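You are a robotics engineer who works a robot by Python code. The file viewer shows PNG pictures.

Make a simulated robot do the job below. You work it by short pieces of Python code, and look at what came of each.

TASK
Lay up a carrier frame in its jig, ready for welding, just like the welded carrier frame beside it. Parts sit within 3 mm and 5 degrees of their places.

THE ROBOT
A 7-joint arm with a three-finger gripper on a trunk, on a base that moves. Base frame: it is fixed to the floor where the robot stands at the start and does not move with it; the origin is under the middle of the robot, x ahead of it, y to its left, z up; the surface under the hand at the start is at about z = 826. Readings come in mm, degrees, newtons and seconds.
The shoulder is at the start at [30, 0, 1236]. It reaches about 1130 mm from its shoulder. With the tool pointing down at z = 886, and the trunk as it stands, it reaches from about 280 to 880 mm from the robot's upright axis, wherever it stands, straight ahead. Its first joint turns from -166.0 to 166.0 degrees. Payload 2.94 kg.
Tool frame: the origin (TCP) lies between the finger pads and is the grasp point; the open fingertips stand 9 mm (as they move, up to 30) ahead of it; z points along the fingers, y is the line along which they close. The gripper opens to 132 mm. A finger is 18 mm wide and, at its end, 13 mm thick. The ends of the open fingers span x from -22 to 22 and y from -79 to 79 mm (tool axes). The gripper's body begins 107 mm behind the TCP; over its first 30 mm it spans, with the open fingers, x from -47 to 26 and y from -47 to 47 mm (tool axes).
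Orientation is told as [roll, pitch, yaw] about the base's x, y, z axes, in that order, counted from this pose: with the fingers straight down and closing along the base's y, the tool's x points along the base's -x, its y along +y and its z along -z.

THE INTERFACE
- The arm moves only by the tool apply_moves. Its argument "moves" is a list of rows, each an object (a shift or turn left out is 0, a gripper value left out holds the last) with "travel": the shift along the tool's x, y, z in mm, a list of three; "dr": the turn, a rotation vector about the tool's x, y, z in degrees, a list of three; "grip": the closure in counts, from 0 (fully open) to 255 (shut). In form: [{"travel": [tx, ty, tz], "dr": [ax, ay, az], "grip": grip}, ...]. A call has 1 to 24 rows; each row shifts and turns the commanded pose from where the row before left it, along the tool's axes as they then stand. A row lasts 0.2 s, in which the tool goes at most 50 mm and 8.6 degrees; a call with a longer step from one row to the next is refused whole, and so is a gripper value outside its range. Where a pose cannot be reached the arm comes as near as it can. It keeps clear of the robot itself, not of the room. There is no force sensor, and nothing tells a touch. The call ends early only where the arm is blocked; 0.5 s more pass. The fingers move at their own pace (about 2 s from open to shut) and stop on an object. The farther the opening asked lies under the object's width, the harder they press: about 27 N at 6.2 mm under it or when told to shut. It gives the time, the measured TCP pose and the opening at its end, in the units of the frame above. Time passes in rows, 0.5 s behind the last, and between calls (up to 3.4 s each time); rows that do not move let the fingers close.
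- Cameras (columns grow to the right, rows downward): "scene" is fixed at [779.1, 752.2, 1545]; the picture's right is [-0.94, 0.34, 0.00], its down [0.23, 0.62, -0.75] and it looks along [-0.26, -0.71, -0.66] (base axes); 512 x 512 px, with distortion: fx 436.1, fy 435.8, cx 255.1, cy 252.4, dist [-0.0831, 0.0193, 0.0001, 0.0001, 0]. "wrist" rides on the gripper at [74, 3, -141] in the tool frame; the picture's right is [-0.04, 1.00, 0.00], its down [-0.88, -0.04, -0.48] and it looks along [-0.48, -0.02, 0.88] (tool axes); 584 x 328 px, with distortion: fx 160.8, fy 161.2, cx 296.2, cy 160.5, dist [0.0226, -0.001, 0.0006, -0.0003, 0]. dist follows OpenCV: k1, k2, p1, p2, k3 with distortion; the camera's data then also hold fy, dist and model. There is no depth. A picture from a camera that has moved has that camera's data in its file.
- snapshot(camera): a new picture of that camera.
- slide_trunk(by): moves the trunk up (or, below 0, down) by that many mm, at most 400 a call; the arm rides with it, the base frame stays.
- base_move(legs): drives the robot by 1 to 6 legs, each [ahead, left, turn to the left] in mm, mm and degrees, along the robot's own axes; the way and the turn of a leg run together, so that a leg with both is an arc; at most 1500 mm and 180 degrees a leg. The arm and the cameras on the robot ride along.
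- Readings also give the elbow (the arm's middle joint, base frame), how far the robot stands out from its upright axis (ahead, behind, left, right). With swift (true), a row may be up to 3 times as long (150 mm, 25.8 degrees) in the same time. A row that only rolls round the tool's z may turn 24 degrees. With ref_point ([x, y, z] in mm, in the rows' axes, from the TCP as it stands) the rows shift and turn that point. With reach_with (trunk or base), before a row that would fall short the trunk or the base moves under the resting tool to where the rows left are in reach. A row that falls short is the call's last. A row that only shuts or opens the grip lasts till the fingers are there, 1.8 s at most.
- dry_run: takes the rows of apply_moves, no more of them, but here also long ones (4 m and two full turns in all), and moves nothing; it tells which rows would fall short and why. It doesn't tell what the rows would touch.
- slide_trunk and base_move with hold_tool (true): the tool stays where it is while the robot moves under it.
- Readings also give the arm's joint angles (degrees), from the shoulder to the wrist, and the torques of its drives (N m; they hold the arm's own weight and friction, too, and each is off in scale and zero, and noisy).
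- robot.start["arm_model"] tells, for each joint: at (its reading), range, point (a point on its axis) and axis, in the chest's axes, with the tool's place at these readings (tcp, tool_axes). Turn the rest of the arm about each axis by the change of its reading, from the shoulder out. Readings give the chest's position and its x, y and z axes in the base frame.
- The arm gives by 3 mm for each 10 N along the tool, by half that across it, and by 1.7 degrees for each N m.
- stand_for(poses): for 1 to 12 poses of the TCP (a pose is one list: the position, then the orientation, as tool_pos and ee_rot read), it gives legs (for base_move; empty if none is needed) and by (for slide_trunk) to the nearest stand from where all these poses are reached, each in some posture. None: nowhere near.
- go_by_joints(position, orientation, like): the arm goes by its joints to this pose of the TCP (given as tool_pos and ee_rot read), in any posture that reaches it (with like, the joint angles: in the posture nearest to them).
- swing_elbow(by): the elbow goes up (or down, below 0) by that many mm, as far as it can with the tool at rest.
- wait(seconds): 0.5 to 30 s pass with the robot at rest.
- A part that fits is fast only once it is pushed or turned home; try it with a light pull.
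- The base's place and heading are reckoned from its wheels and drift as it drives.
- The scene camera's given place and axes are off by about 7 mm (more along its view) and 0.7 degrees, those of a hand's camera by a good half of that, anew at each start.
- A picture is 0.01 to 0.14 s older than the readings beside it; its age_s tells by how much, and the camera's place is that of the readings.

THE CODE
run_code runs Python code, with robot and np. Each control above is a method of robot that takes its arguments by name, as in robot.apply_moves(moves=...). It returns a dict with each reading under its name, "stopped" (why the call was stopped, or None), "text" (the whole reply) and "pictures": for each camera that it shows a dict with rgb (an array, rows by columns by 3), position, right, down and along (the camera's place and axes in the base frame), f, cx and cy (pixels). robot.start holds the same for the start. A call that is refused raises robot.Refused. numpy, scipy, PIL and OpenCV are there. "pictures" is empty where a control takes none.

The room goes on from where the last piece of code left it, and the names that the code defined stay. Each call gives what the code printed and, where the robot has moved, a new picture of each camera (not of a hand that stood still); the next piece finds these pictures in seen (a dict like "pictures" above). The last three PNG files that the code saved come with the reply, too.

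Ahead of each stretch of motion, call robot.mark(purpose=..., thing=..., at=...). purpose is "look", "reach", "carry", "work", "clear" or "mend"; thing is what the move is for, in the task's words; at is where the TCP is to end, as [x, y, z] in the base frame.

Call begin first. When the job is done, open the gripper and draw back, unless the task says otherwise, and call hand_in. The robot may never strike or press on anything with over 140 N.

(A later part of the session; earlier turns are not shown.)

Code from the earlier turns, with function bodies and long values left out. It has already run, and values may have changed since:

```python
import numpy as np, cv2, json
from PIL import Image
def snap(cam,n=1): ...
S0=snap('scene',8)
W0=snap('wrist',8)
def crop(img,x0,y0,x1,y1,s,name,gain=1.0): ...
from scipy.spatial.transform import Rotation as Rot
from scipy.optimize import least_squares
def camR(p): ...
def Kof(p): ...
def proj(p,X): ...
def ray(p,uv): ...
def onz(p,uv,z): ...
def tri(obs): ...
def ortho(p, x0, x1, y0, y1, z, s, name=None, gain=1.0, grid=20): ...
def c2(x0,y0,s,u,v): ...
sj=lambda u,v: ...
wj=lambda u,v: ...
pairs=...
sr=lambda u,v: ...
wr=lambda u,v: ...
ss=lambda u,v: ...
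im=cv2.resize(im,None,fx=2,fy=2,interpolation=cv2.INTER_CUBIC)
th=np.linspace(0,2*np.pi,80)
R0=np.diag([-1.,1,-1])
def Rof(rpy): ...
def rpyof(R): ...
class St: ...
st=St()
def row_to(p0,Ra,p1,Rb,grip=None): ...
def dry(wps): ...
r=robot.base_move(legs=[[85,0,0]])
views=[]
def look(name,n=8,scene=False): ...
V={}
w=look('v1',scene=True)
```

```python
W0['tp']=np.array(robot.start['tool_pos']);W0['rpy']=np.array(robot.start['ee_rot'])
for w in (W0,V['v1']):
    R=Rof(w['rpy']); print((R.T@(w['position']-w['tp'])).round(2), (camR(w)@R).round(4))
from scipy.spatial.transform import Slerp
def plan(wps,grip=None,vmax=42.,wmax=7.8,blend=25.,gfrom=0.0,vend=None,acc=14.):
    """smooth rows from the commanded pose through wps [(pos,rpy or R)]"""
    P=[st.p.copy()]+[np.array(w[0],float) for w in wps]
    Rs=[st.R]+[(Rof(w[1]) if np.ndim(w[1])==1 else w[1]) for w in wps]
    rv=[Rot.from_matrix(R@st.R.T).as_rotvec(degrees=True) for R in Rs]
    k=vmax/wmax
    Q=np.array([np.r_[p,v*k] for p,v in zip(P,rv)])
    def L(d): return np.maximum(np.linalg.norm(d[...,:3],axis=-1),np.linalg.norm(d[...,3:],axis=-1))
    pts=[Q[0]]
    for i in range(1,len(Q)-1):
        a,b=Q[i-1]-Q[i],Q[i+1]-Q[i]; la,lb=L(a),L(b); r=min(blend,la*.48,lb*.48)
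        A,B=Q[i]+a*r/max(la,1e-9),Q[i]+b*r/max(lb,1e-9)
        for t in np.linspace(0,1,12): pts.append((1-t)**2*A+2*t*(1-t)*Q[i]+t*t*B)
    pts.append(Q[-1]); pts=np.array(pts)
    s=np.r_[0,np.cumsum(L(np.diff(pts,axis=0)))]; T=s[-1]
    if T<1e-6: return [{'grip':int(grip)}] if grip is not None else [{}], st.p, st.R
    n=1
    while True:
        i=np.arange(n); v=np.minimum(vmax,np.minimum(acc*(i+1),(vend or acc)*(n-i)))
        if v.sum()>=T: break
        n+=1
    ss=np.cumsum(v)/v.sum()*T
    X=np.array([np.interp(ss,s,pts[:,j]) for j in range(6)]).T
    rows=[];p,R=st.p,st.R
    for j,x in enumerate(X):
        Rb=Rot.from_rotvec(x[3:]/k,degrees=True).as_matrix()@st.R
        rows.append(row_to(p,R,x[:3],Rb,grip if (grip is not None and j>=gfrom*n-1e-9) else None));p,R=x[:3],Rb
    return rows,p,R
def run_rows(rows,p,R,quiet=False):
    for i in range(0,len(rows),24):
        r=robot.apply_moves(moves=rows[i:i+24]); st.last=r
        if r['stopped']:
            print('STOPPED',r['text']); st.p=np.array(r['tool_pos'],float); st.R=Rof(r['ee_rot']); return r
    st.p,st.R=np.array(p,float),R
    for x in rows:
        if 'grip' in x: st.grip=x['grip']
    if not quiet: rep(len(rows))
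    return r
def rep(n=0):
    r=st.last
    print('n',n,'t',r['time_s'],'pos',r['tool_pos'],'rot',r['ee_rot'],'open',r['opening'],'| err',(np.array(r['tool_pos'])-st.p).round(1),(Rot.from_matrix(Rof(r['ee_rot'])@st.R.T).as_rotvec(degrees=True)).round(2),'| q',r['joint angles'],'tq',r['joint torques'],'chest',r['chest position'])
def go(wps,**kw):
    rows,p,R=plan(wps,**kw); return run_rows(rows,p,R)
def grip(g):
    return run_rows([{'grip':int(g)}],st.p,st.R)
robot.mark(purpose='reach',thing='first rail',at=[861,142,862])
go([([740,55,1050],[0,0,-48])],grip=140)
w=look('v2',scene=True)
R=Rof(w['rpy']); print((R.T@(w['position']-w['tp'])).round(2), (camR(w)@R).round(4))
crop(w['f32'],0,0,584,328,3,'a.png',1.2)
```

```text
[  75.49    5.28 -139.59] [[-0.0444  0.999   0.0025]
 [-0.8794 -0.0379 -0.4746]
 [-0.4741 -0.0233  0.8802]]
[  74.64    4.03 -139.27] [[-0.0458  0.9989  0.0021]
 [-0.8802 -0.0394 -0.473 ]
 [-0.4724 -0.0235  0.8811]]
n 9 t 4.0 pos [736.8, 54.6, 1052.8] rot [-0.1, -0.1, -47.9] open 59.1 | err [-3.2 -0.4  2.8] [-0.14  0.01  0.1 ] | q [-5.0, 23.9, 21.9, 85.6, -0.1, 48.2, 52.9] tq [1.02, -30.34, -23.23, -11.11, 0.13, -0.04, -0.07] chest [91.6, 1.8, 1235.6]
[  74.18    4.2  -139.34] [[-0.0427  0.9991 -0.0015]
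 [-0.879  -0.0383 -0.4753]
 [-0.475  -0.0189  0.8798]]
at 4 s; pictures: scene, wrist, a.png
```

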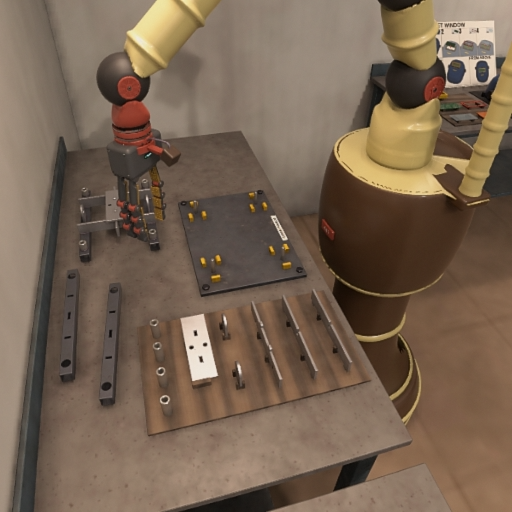

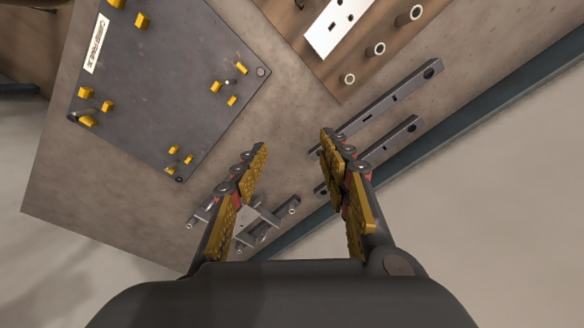

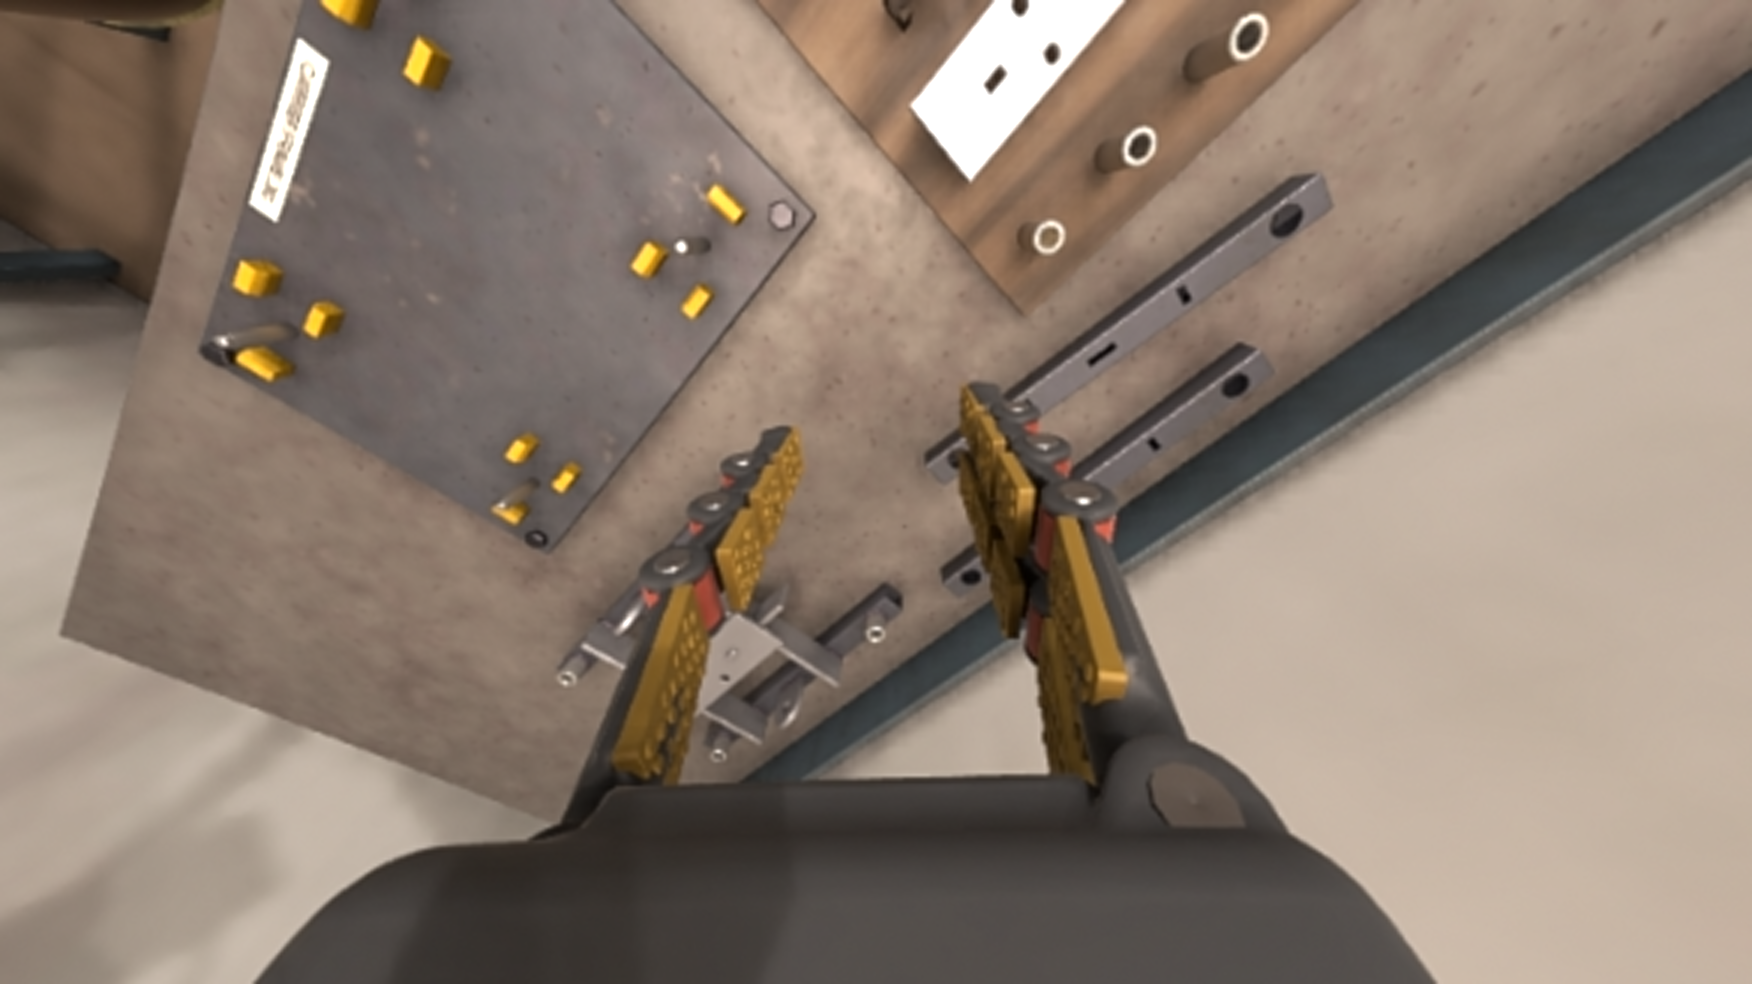

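```python
print(seen['wrist']['position'],V['v2']['position'],seen['wrist']['along'],V['v2']['along'])
go([([862,140,955],[0,0,-99.7])])
w=look('v3',scene=True)
R=Rof(w['rpy']); print((R.T@(w['position']-w['tp'])).round(2), (camR(w)@R).round(4))
print(st.last['text'])
crop(w['f32'],0,0,584,328,3,'a.png',1.2)
```

```text
[ 690.2  112.8 1192. ] [ 690.2  112.8 1192. ] [ 0.3042 -0.3673 -0.8789] [ 0.3042 -0.3673 -0.8789]
n 9 t 6.2 pos [858.3, 138.8, 957.1] rot [-0.1, -0.2, -99.5] open 59.1 | err [-3.7 -1.2  2.1] [-0.18  0.13  0.2 ] | q [-10.5, 49.0, 16.2, 60.8, -0.1, 53.7, 110.2] tq [0.23, -38.75, -25.49, -11.28, 0.09, -0.26, -0.06] chest [92.4, 2.6, 1235.0]
[  73.3     2.62 -139.16] [[-0.0463  0.9989 -0.0025]
 [-0.8781 -0.0419 -0.4766]
 [-0.4762 -0.0199  0.8791]]
time_s: 6.2
tool_pos: [858.3, 138.8, 957.1]
ee_rot: [-0.1, -0.2, -99.5]
opening: 59.1
joint angles: [-10.5, 49.0, 16.2, 60.8, -0.1, 53.7, 110.2]
joint torques: [0.23, -38.75, -25.49, -11.28, 0.09, -0.26, -0.06]
elbow: [495.6, 69.9, 1439.2]
joints allow a turn about the tool's z of: [60.0, -280.0]
trunk travel left (down, up): [-300.0, 240.0]
robot x, y, heading: [81.7, -0.6, 0.0]
stands out: [830.0, 273.0, 277.0, 270.0]
chest position: [92.4, 2.6, 1235.0]
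chest axes: [[1.0, 0.0, -0.0067], [-0.0001, 1.0, -0.0021], [0.0067, 0.0021, 1.0]]
at 6 s; pictures: scene, wrist, a.png
```

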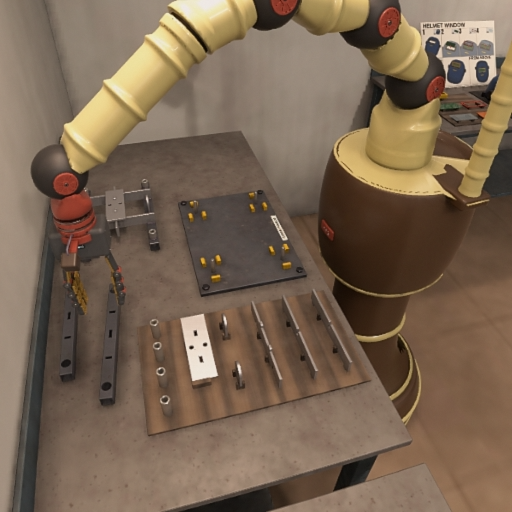

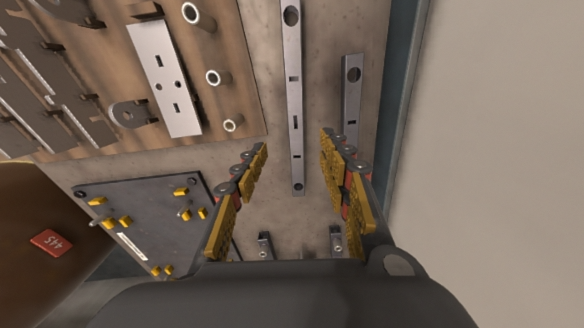

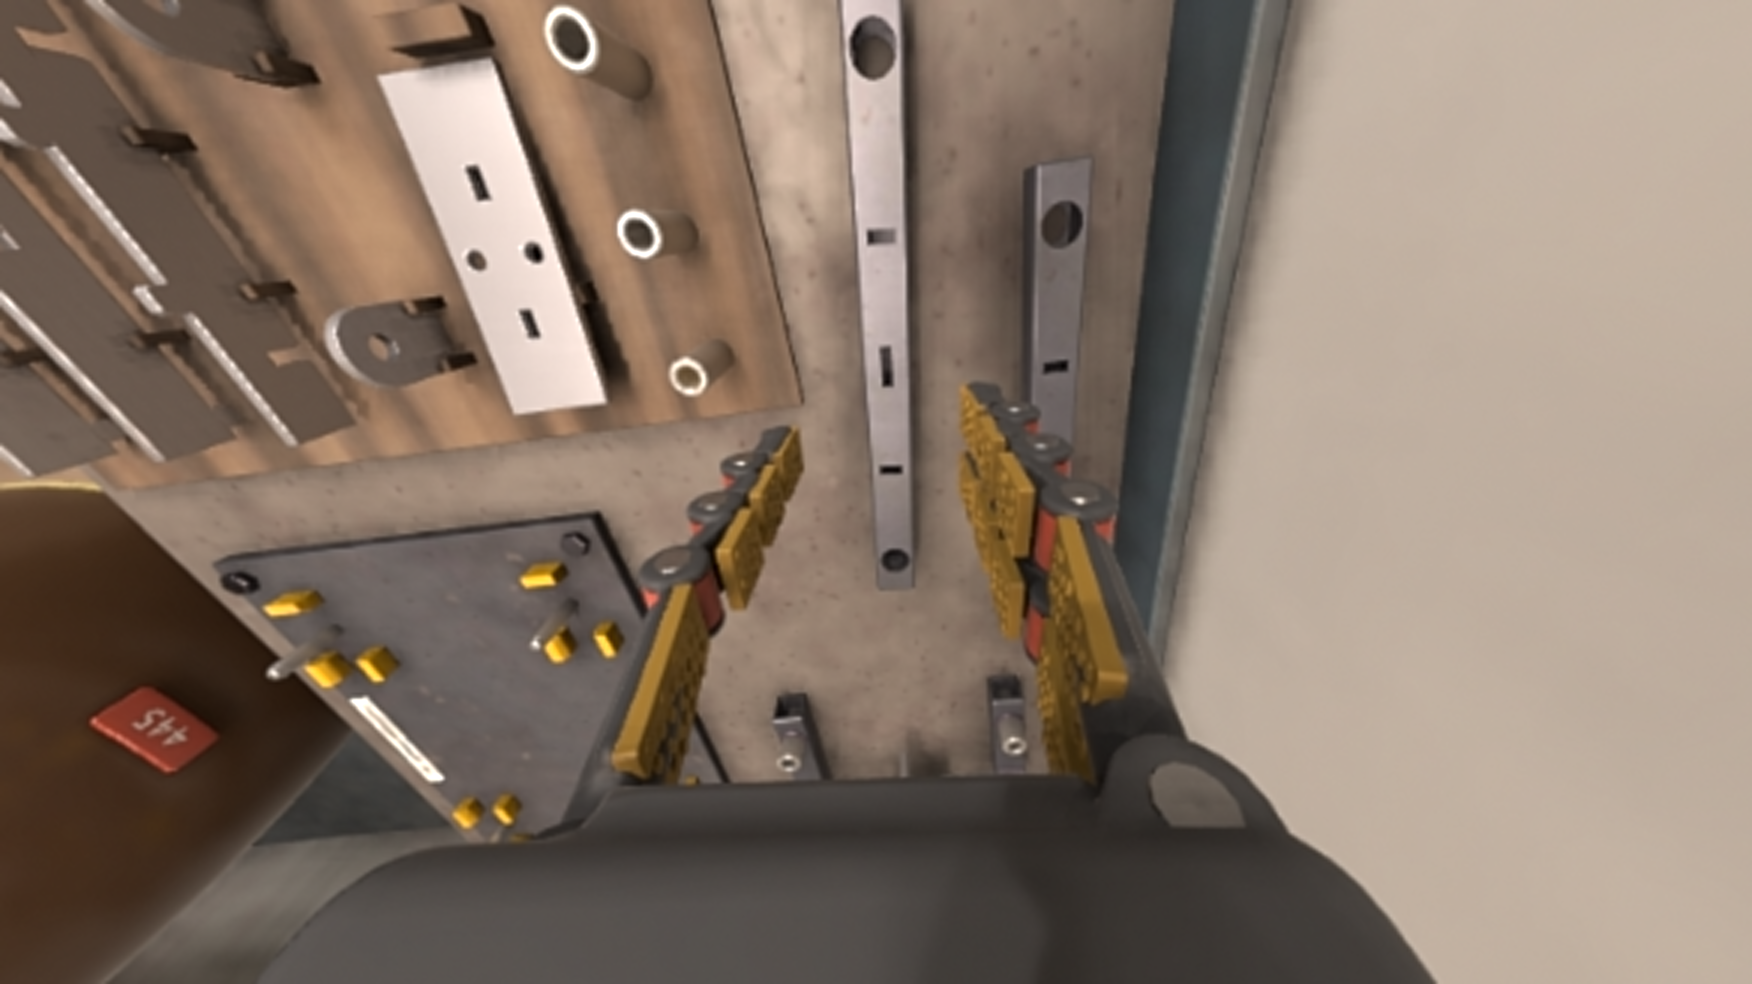

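```python
ortho(V['v2'],560,1020,-300,420,826,2,'a.png',1.2,50)
ortho(V['v3'],560,1020,-300,420,826,2,'b.png',1.2,50)
ortho(V['v1'],560,1020,-300,420,826,2,'c.png',1.2,50)
```

```text
at 6 s; pictures: a.png, b.png, c.png
```

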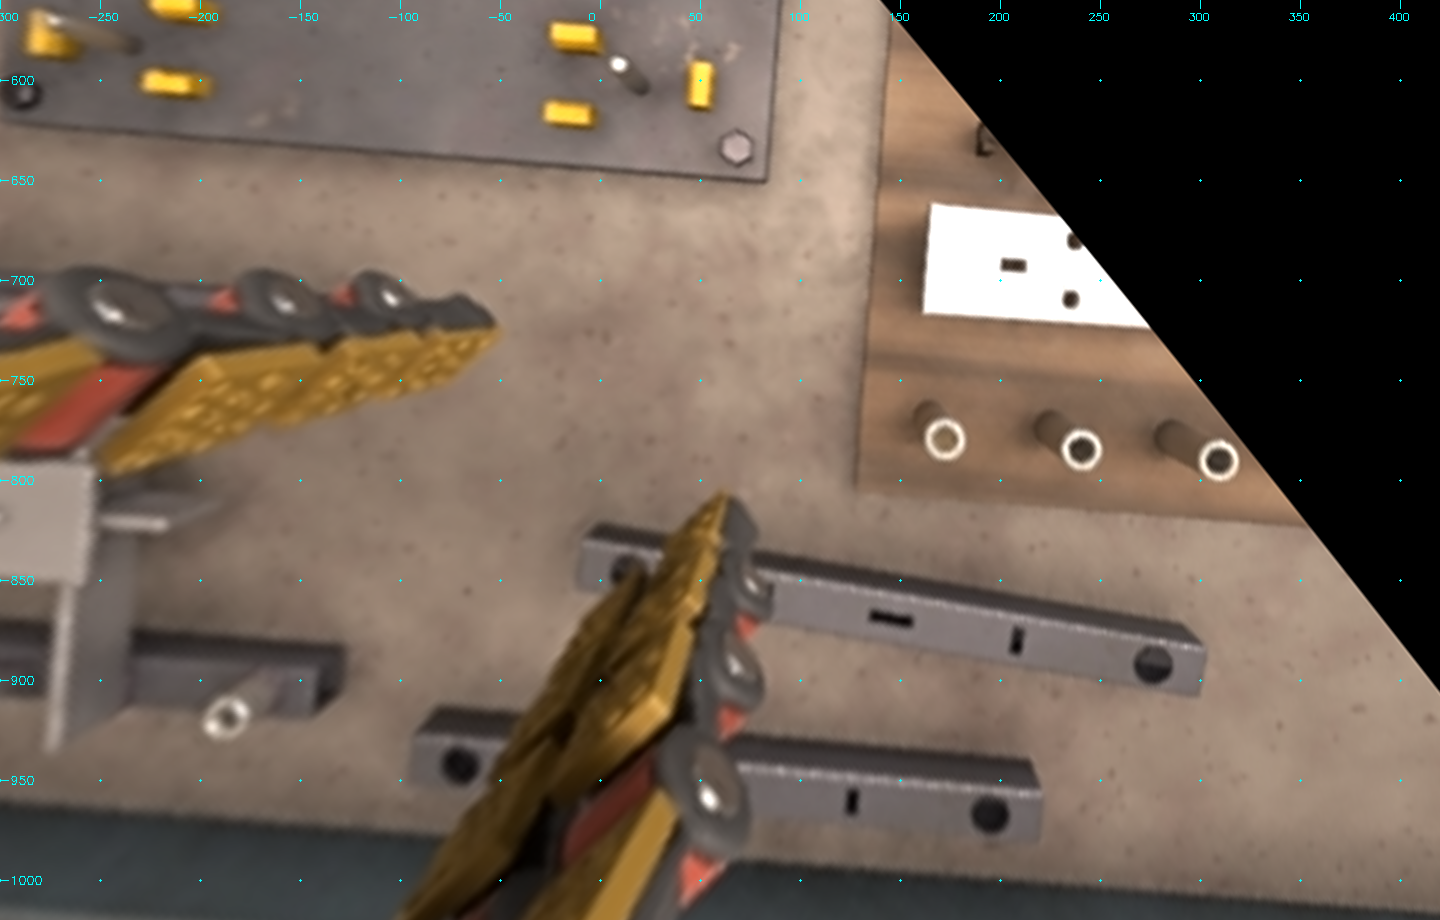

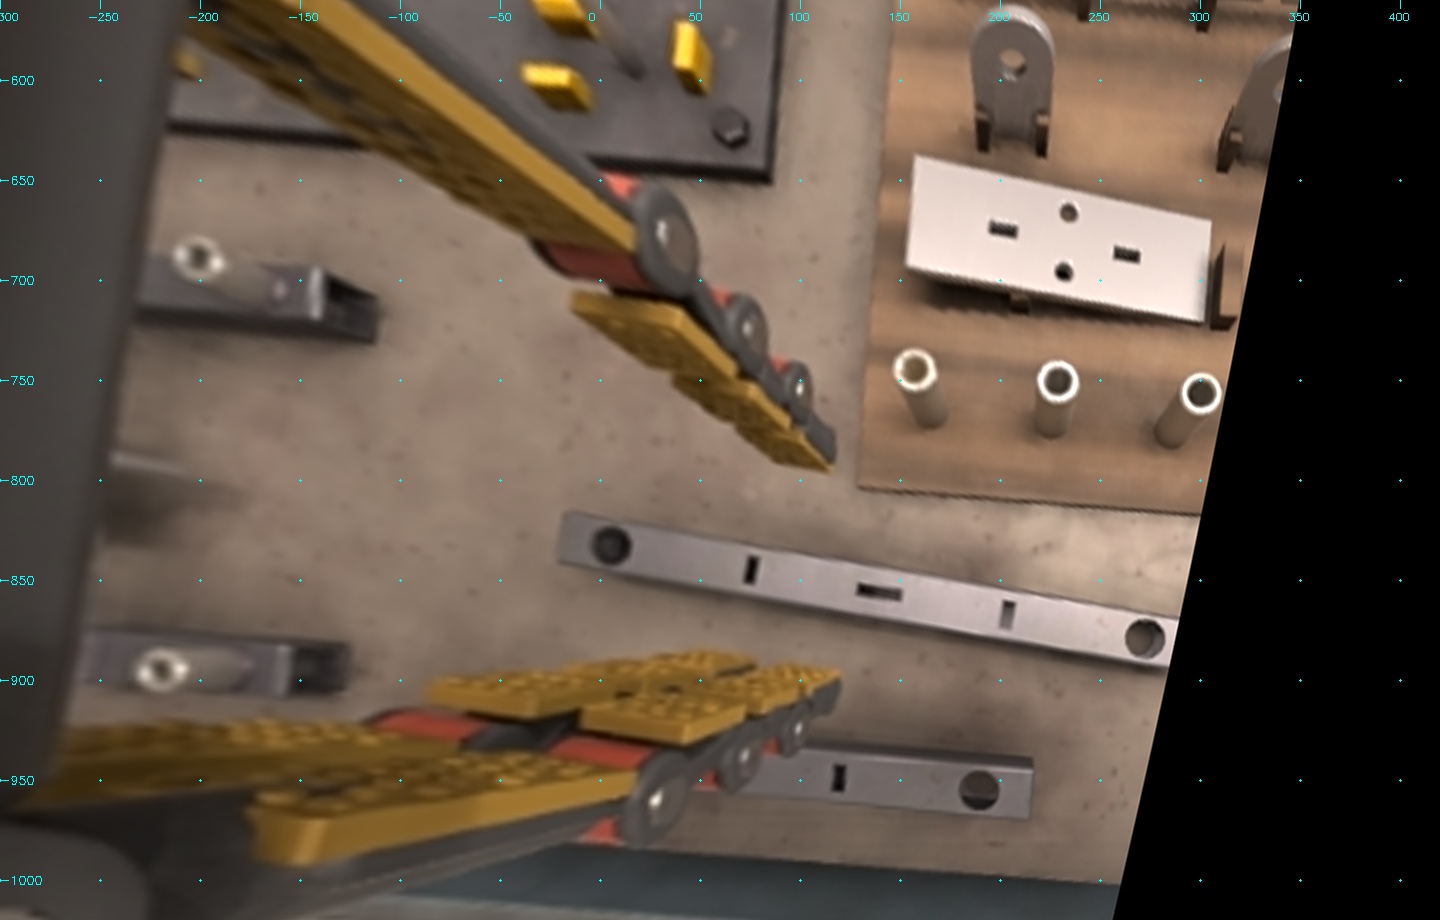

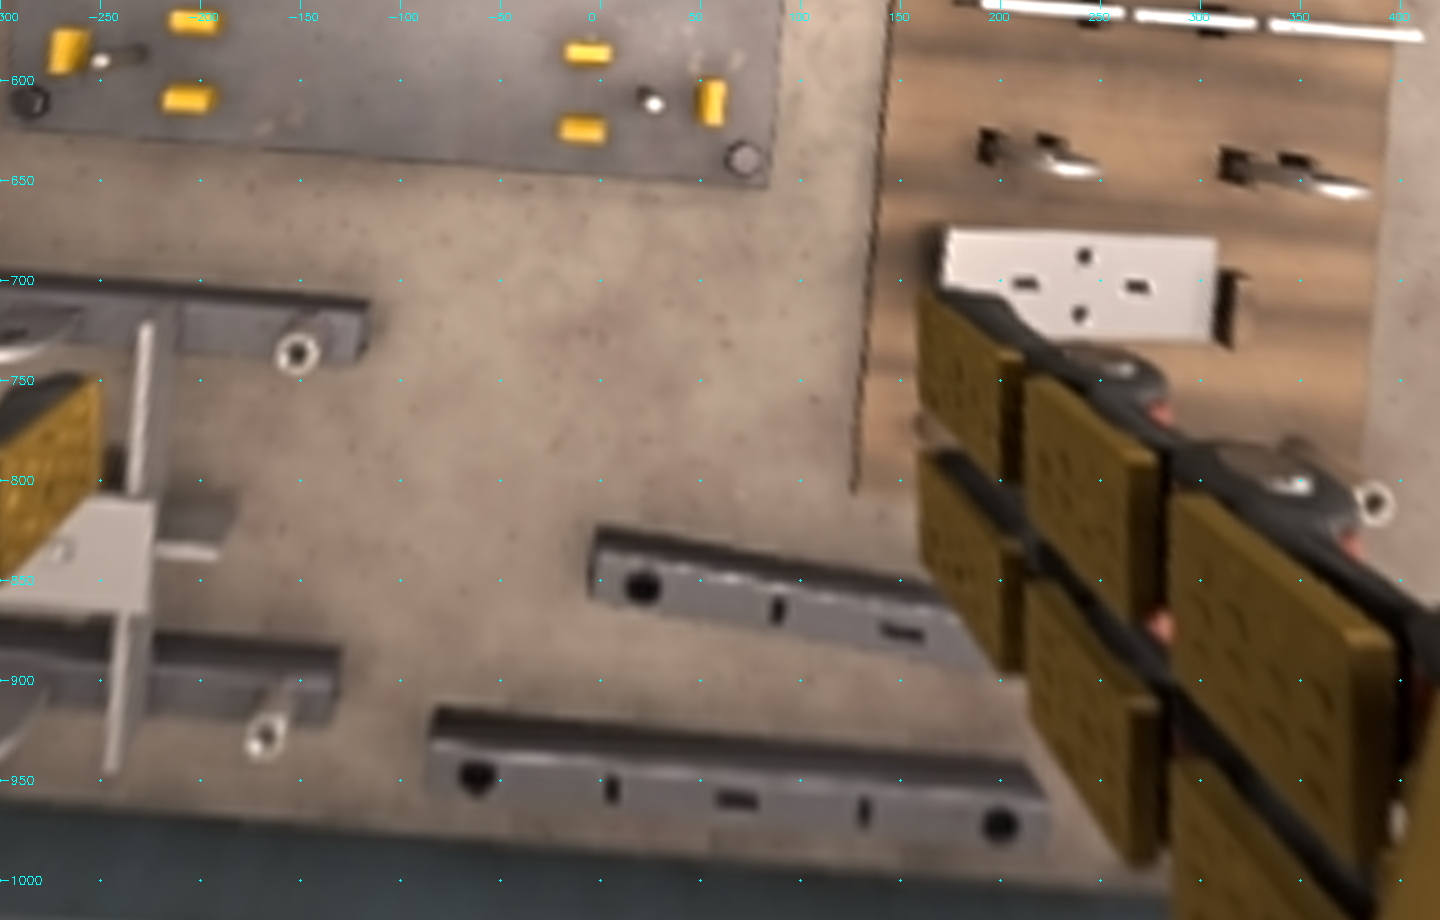

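```python
V['w0']=W0; W0['name']='w0'; S0['name']='S'; V['S']=S0
def o2px(p,c,r,x0=560,y0=-300,s=2,z=826): return proj(p,[x0+(r+.5)/s,y0+(c+.5)/s,z])
OBS={}
def add(f,v,uv): OBS.setdefault(f,{})[v]=np.array(uv,float)
for k,(a,b) in pairs.items(): add(k,'S',a); add(k,'w0',b)
for f,(c,r) in dict(pinFL=(618,64),boltFL=(736,147),boltFR=(23,94),sl1=(944,439),sl2=(1081,449),sl3=(1219,460),tps1=(1013,265),tph2=(1070,299),tpc1=(932,204),tpc2=(923,313),r1c=(891,618),r1s2=(1017,640),r1h2=(1153,664),r2h1=(460,764),r2s2=(852,801),r2h2=(989,815),smFL=(228,717),bFL1=(574,37),bFL2=(568,113),bFLe=(700,84)).items(): add(f,'v2',o2px(V['v2'],c,r))
for f,(c,r) in dict(boltFL=(731,128),sl1=(914,369),sl2=(1057,380),sl3=(1201,393),tps1=(1003,229),tps2=(1126,255),tph1=(1068,212),tph2=(1064,271),tpc1=(915,155),tpc2=(906,264),tpc3=(1211,221),tpc4=(1203,321),r1h1=(611,545),r1s1=(751,569),r1c=(879,592),r1s2=(1007,614),r1h2=(1145,638),r2s2=(839,778),r2h2=(979,790),smFL=(161,669),smNL=(198,257)).items(): add(f,'v3',o2px(V['v3'],c,r))
for f,(c,r) in dict(pinFL=(654,103),pinFR=(100,61),boltFL=(744,158),boltFR=(31,102),tps1=(1025,283),tps2=(1138,287),tph1=(1084,256),tph2=(1079,314),tpc1=(947,229),tpc3=(1217,238),tpc4=(1212,341),r1h1=(643,587),r1s1=(778,609),r1c=(902,633),r2h1=(477,777),r2s1=(612,789),r2c=(736,800),r2s2=(864,811),r2h2=(1000,825),smFL=(265,735),smNL=(297,353),sl4=(1374,502)).items(): add(f,'v1',o2px(V['v1'],c,r))
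sb=lambda u,v:c2(130,280,5,u,v)
for f,(c,r) in dict(sl1=(120,211),sl2=(136,328),sl3=(154,455),sl4=(175,597),tps1=(328,265),tps2=(354,396),tph1=(375,322),tph2=(307,336),tpc1=(367,169),tpc2=(252,191),tpc3=(441,480),tpc4=(312,506)).items(): add(f,'S',sb(c,r))
add('r1h2','S',sr(430,884))
for k in ('bFL1','bFL2','bFLe'): OBS.pop(k)
def adj(p,t,r):
    """shift t (camera axes) and turn r (deg, camera axes)"""
    Rc=camR(p); q=dict(p); q['position']=p['position']+Rc.T@t
    R2=Rot.from_rotvec(r,degrees=True).as_matrix().T@Rc; q['right'],q['down'],q['along']=R2; return q
def BA(OBS,sp=0.5,sr_=0.1,verbose=True,spx=0.3):
    fs=[f for f in OBS if len(OBS[f])>=2]; vs=sorted({v for f in fs for v in OBS[f]}-{'S'})
    X0=np.array([tri([(V[v],uv) for v,uv in OBS[f].items()])[0] for f in fs])
    byv={v:([i for i,f in enumerate(fs) if v in OBS[f]],np.array([OBS[f][v] for f in fs if v in OBS[f]])) for v in vs+['S']}
    def cams(x):
        C={'S':adj(V['S'],x[6:9],x[9:12])}
        for j,v in enumerate(vs): d=x[12+6*j:18+6*j]; C[v]=adj(V[v],x[0:3]+d[:3],x[3:6]+d[3:])
        return C
    n0=12+6*len(vs)
    def res(x):
        C=cams(x);X=x[n0:].reshape(-1,3);out=[x[:3]/3,x[3:6]/.35,x[6:9]/7,x[9:12]/.6]
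        for j,v in enumerate(vs): d=x[12+6*j:18+6*j]; k=6 if v=='w0' else 1; out+= [d[:3]/sp/k,d[3:]/sr_/(2 if v=='w0' else 1)]
        for v,(ix,uv) in byv.items(): out.append(((proj(C[v],X[ix])-uv)/spx).ravel())
        return np.concatenate(out)
    s=least_squares(res,np.r_[np.zeros(n0),X0.ravel()],loss='soft_l1',f_scale=2)
    x=s.x;C=cams(x);X=x[n0:].reshape(-1,3); sd=np.sqrt(np.diag(np.linalg.inv(s.jac.T@s.jac)))
    if verbose:
        print('hand',x[:6].round(2),sd[:6].round(2));print('scene',x[6:12].round(2),sd[6:12].round(2))
        for j,v in enumerate(vs): print(v,x[12+6*j:18+6*j].round(2),'rms',np.sqrt(((proj(C[v],X[byv[v][0]])-byv[v][1])**2).mean()).round(2))
    return x,C,dict(zip(fs,X))
xb,C,PT=BA(OBS)
for f,X in PT.items(): print(f,X.round(1),{v:float(np.linalg.norm(proj(C[v],X)-uv).round(1)) for v,uv in OBS[f].items()})
```

```text
hand [ 4.22  0.99  2.62  0.12 -0.39 -0.34] [1.41 1.96 2.87 0.14 0.16 0.26]
scene [  5.1   -3.03 -15.24  -0.22   0.3   -0.83] [4.12 3.33 4.84 0.15 0.23 0.24]
v1 [ 0.11 -0.01  0.19  0.01  0.02 -0.02] rms 0.13
v2 [-0.14 -0.15 -0.18 -0.02 -0.06  0.01] rms 0.13
v3 [ 0.16  0.15  0.04  0.02  0.02 -0.02] rms 0.09
w0 [-1.68  1.24  0.52 -0.01 -0.05  0.  ] rms 0.09
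pinNR [ 414.8 -212.2  871.4] {'S': 0.1, 'w0': 0.0}
pinNL [434.   35.4 872.5] {'S': 0.1, 'w0': 0.1}
pinFR [ 588.1 -225.6  871.2] {'S': 0.2, 'w0': 0.1, 'v1': 0.2}
pinFL [606.6  22.4 872.4] {'S': 0.2, 'w0': 0.1, 'v2': 0.2, 'v1': 0.2}
boltNR [ 384.  -258.1  839.7] {'S': 0.0, 'w0': 0.0}
boltNL [410.9  87.3 839.4] {'S': 0.1, 'w0': 0.1}
boltFR [ 611.7 -276.6  838.3] {'S': 0.1, 'w0': 0.1, 'v2': 0.1, 'v1': 0.1}
boltFL [637.3  69.4 837.7] {'S': 0.2, 'w0': 0.1, 'v2': 0.1, 'v3': 0.2, 'v1': 0.2}
r2h1 [928.2 -57.9 847.4] {'S': 0.1, 'w0': 0.0, 'v2': 0.3, 'v1': 0.2}
r2h2 [950.3 189.4 846.2] {'S': 0.1, 'w0': 0.1, 'v2': 0.2, 'v3': 0.1, 'v1': 0.1}
r2s1 [934.2   6.3 846.9] {'S': 0.1, 'w0': 0.2, 'v1': 0.0}
r2c [939.4  65.5 846. ] {'S': 0.1, 'w0': 0.2, 'v1': 0.2}
r2s2 [944.9 125.2 845.8] {'S': 0.1, 'w0': 0.2, 'v2': 0.1, 'v3': 0.1, 'v1': 0.1}
r1h1 [838.6  20.8 847.1] {'S': 0.3, 'w0': 0.2, 'v3': 0.2, 'v1': 0.1}
r1s1 [849.3  84.7 846.2] {'S': 0.1, 'w0': 0.0, 'v3': 0.0, 'v1': 0.1}
r1c [859.6 143.4 846.1] {'S': 0.0, 'w0': 0.1, 'v2': 0.2, 'v3': 0.0, 'v1': 0.1}
r1s2 [869.6 202.2 845.9] {'S': 0.0, 'w0': 0.1, 'v2': 0.1, 'v3': 0.0}
smNL [ 721.  -138.2  866.6] {'S': 0.1, 'w0': 0.1, 'v3': 0.1, 'v1': 0.0}
smFL [ 894.2 -152.   865.8] {'S': 0.1, 'w0': 0.3, 'v2': 0.2, 'v3': 0.1, 'v1': 0.1}
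smNR [ 702.3 -387.4  866.2] {'S': 0.1, 'w0': 0.1}
tpN [ 784.7 -267.1  882.9] {'S': 0.1, 'w0': 0.1}
tpF [ 813.1 -271.1  881.8] {'S': 0.0, 'w0': 0.0}
sl1 [769.4 164.2 871.9] {'v2': 0.1, 'v3': 0.1, 'S': 0.1}
sl2 [773.7 223.4 871.6] {'v2': 0.1, 'v3': 0.2, 'S': 0.2}
sl3 [778.4 283.  871.6] {'v2': 0.2, 'v3': 0.2, 'S': 0.2}
tps1 [693.7 199.9 848.8] {'v2': 0.1, 'v3': 0.1, 'v1': 0.2, 'S': 0.0}
tph2 [709.8 228.1 844. ] {'v2': 0.2, 'v3': 0.2, 'v1': 0.2, 'S': 0.0}
tpc1 [666.2 161.  855.8] {'v2': 0.1, 'v3': 0.1, 'v1': 0.4, 'S': 0.2}
tpc2 [715.4 157.3 856.3] {'v2': 0.4, 'v3': 0.2, 'S': 0.2}
r1h2 [880.4 265.7 845.9] {'v2': 0.1, 'v3': 0.1, 'S': 0.1}
tps2 [698.5 258.3 838.9] {'v3': 0.1, 'v1': 0.2, 'S': 0.1}
tph1 [682.1 230.1 844. ] {'v3': 0.1, 'v1': 0.1, 'S': 0.1}
tpc3 [676.3 301.4 831.5] {'v3': 0.0, 'v1': 0.1, 'S': 0.1}
tpc4 [726.1 297.2 832.6] {'v3': 0.1, 'v1': 0.5, 'S': 0.1}
sl4 [782.4 342.2 871.2] {'v1': 0.1, 'S': 0.0}
at 6 s; pictures: none, as the robot has not moved
```

```python
def cal(w): return adj(w,xb[0:3],xb[3:6])
Sc=lambda s: adj(s,xb[6:9],xb[9:12])
for v in ('w0','v1','v2','v3'):
    w=cal(V[v]);R=Rof(w['rpy']); print((R.T@(w['position']-w['tp'])).round(2))
crop(V['v3']['f32'],220,115,360,215,10,'a.png',1.5)
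crop(V['v3']['scene']['f32'],50,235,140,325,11,'b.png',1.6)
crop(V['v3']['f32'],0,0,220,170,6,'c.png',1.3)
```

```text
[  73.2     9.39 -137.74]
[  72.34    8.15 -137.42]
[  71.89    8.33 -137.51]
[  70.99    6.74 -137.34]
at 6 s; pictures: a.png, b.png, c.png
```

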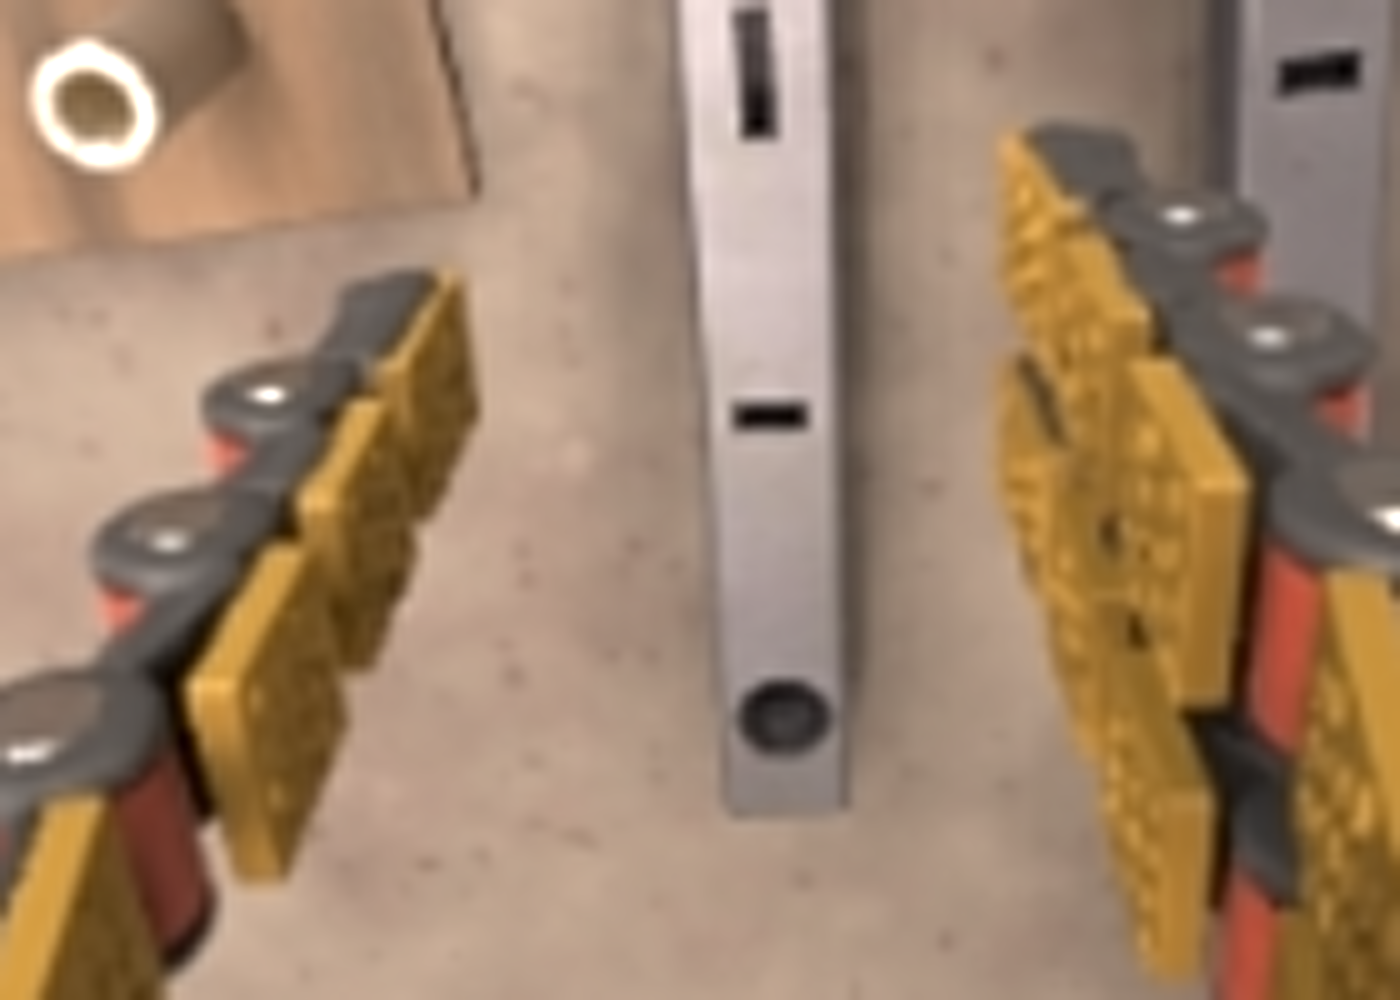

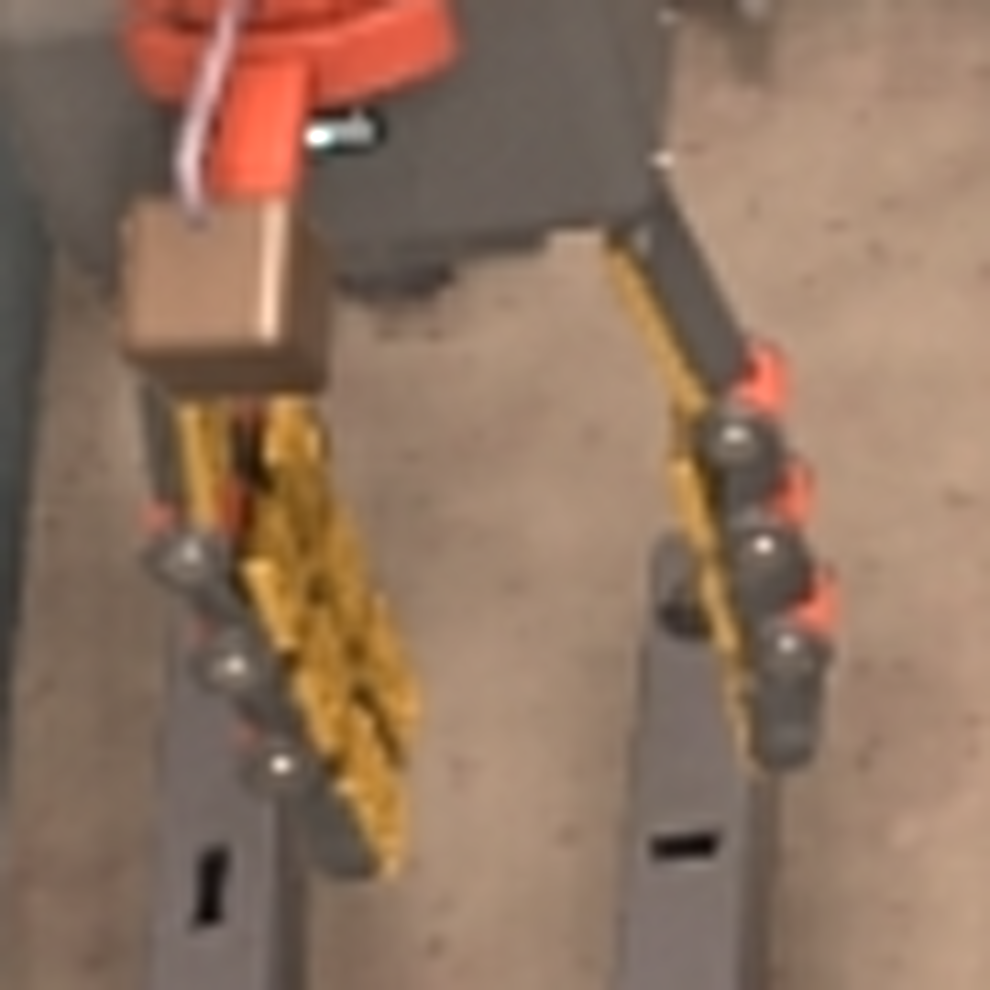

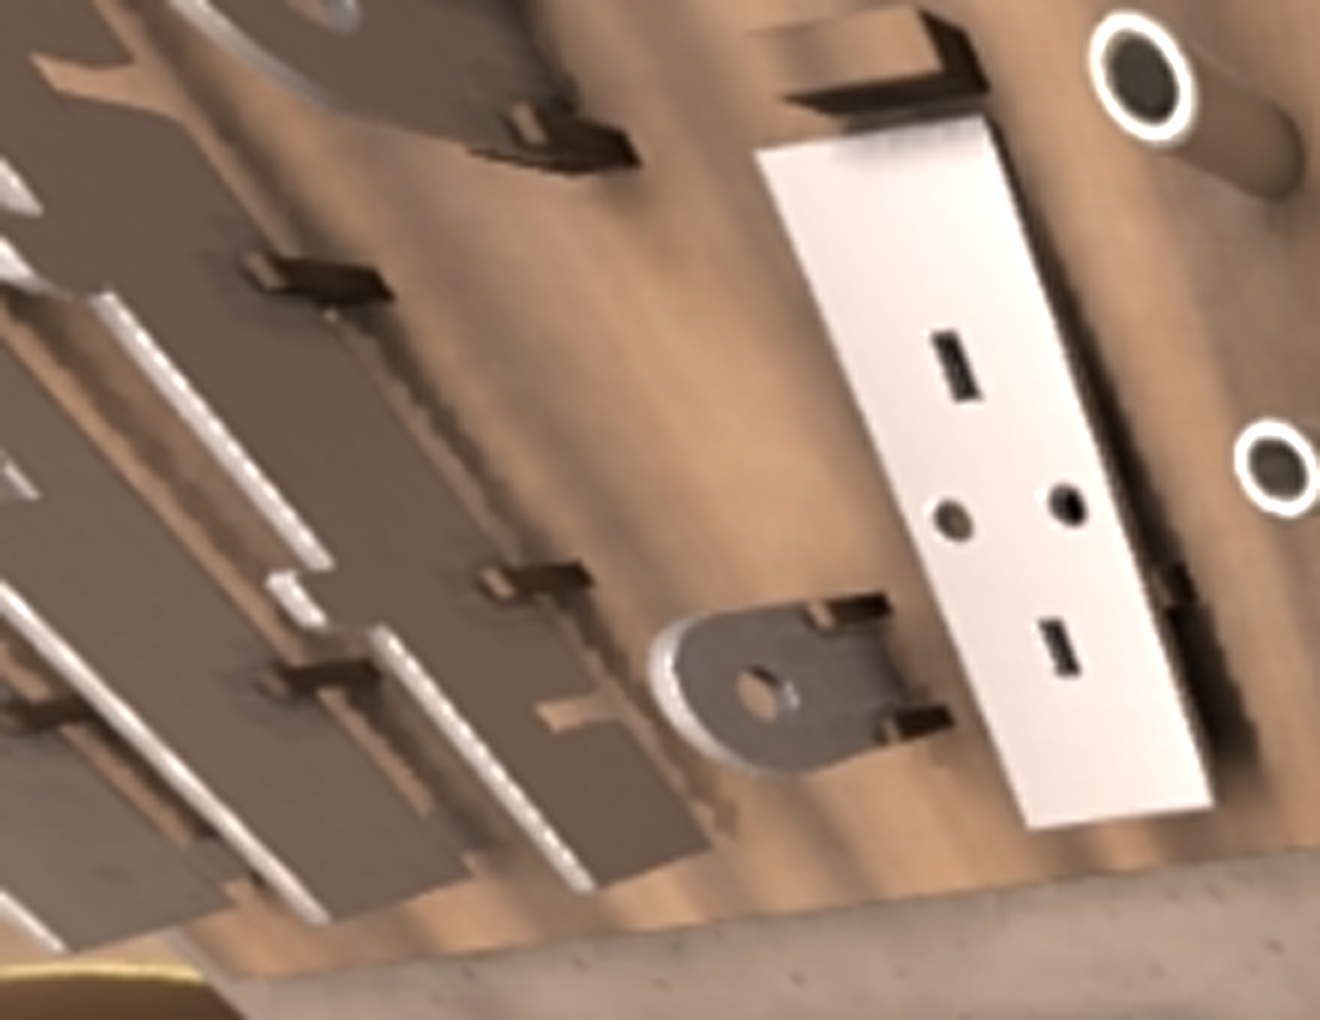

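```python
w=C['v3'];R=Rof(w['rpy']);tp=w['tp']
def intool(w,X): return (np.asarray(X)-w['tp'])@Rof(w['rpy'])
def ontool(w,uv,ax,val):
    R=Rof(w['rpy']); o=intool(w,w['position']); d=ray(w,uv)[0]@R; return o+d*(val-o[ax])/d[ax]
f=lambda u,v:c2(220,115,10,u,v)
for nm,uv,x in [('Lnear',f(462,272),9),('Lfar',f(481,410),-9),('R1near',f(1002,140),22),('R1far',f(1003,255),4),('R2near',f(1001,365),-4),('R2far',f(1003,490),-22),('Lj3',f(268,395),10),('Rj3',f(1181,214),23)]:
    print(nm,ontool(w,uv,0,x).round(1))
g=lambda u,v:c2(50,235,11,u,v)
for nm,a,b in [('Ltip',f(455,272),g(750,765)),('Rtip',f(1010,138),g(390,872)),('Lj3',f(268,395),g(787,645)),('Lj2',f(170,540),g(764,544)),('Rj3',f(1181,214),g(282,765)),('Rj2',f(1268,336),g(236,666))]:
    X,e=tri([(w,a),(Sc(V['v3']['scene']),b)]);print(nm,intool(w,X).round(1),e)
ortho(C['v3'],810,900,-20,300,846,4.5,'a.png',1.2,10)
ortho(C['v2'],810,980,-100,300,846,3.5,'b.png',1.3,10)
```

```text
Lnear [  9.  -29.   21.7]
Lfar [ -9.  -29.9  25.2]
R1near [22.  27.2 18.3]
R1far [ 4.  29.6 33.3]
R2near [-4.  28.1 21.3]
R2far [-22.   29.3  25.6]
Lj3 [ 10.  -40.9  -8.9]
Rj3 [23.  39.1 -7.5]
Ltip [  6.8 -31.3  26.1] [array([-0.4,  0.4]), array([-0.2,  0.3])]
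Rtip [18.9 29.5 28.7] [array([ 0.1, -0. ]), array([ 0.1, -0. ])]
Lj3 [  6.8 -43.4  -2.6] [array([-0.2,  0.3]), array([-0.1,  0.1])]
Lj2 [  6.2 -44.4 -27. ] [array([ 0. , -0.1]), array([ 0., -0.])]
Rj3 [21.4 39.8 -3.1] [array([-0.4,  0.1]), array([-0.2,  0. ])]
Rj2 [ 20.   41.4 -26.2] [array([-0.4,  0. ]), array([-0.2,  0. ])]
at 6 s; pictures: a.png, b.png
```

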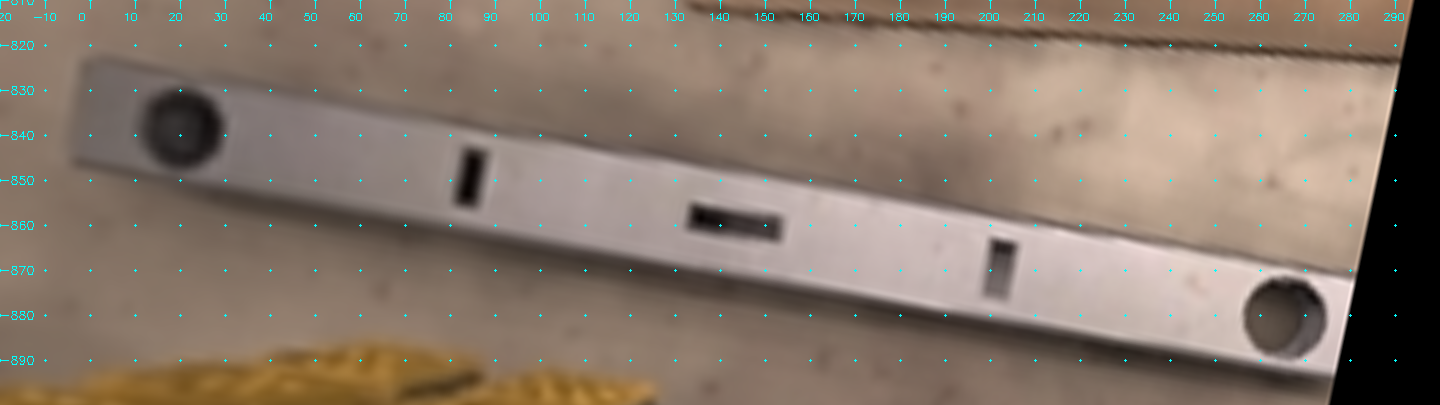

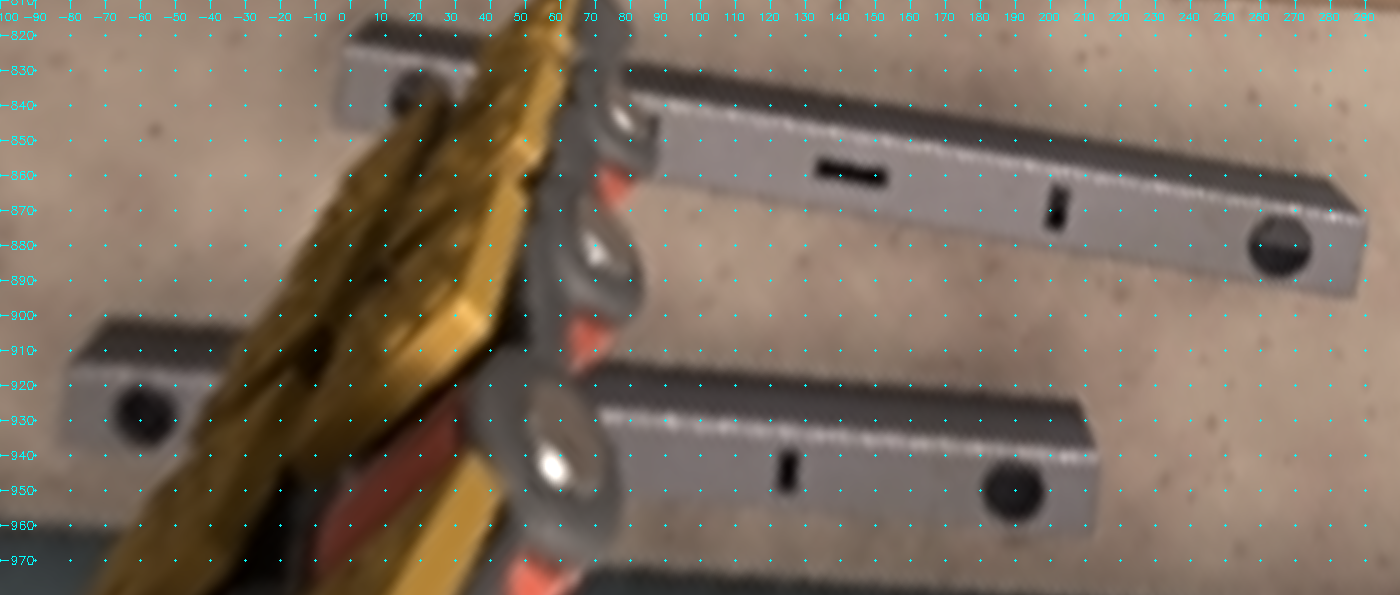

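```python
st.p=st.p+np.array([-3.5,-0.8,2.4])   # re-base my record of the commanded pose on the readings
go([([859.6,143.4,910],[0,0,-99.7]),([859.6,143.4,860],[0,0,-99.7])],vend=8)
w=look('v4',scene=True)
R=Rof(w['rpy']); print((R.T@(w['position']-w['tp'])).round(2), (camR(w)@R).round(4))
ortho(cal(w),810,980,-100,300,846,3.5,'a.png',1.3,10)
crop(w['scene']['f32'],50,270,150,380,9,'b.png',1.6)
```

```text
n 6 t 7.8 pos [859.6, 143.2, 858.2] rot [-0.1, -0.1, -99.4] open 59.1 | err [ 0.  -0.2 -1.8] [-0.08  0.12  0.3 ] | q [-10.8, 57.1, 17.8, 56.6, -0.1, 48.0, 110.4] tq [0.64, -39.3, -24.35, -10.45, -0.01, -0.18, 0.02] chest [92.8, 2.7, 1235.0]
[  74.8     4.26 -139.54] [[-0.0461  0.9989 -0.0022]
 [-0.8784 -0.0415 -0.4761]
 [-0.4757 -0.02    0.8794]]
at 8 s; pictures: scene, wrist, a.png, b.png
```

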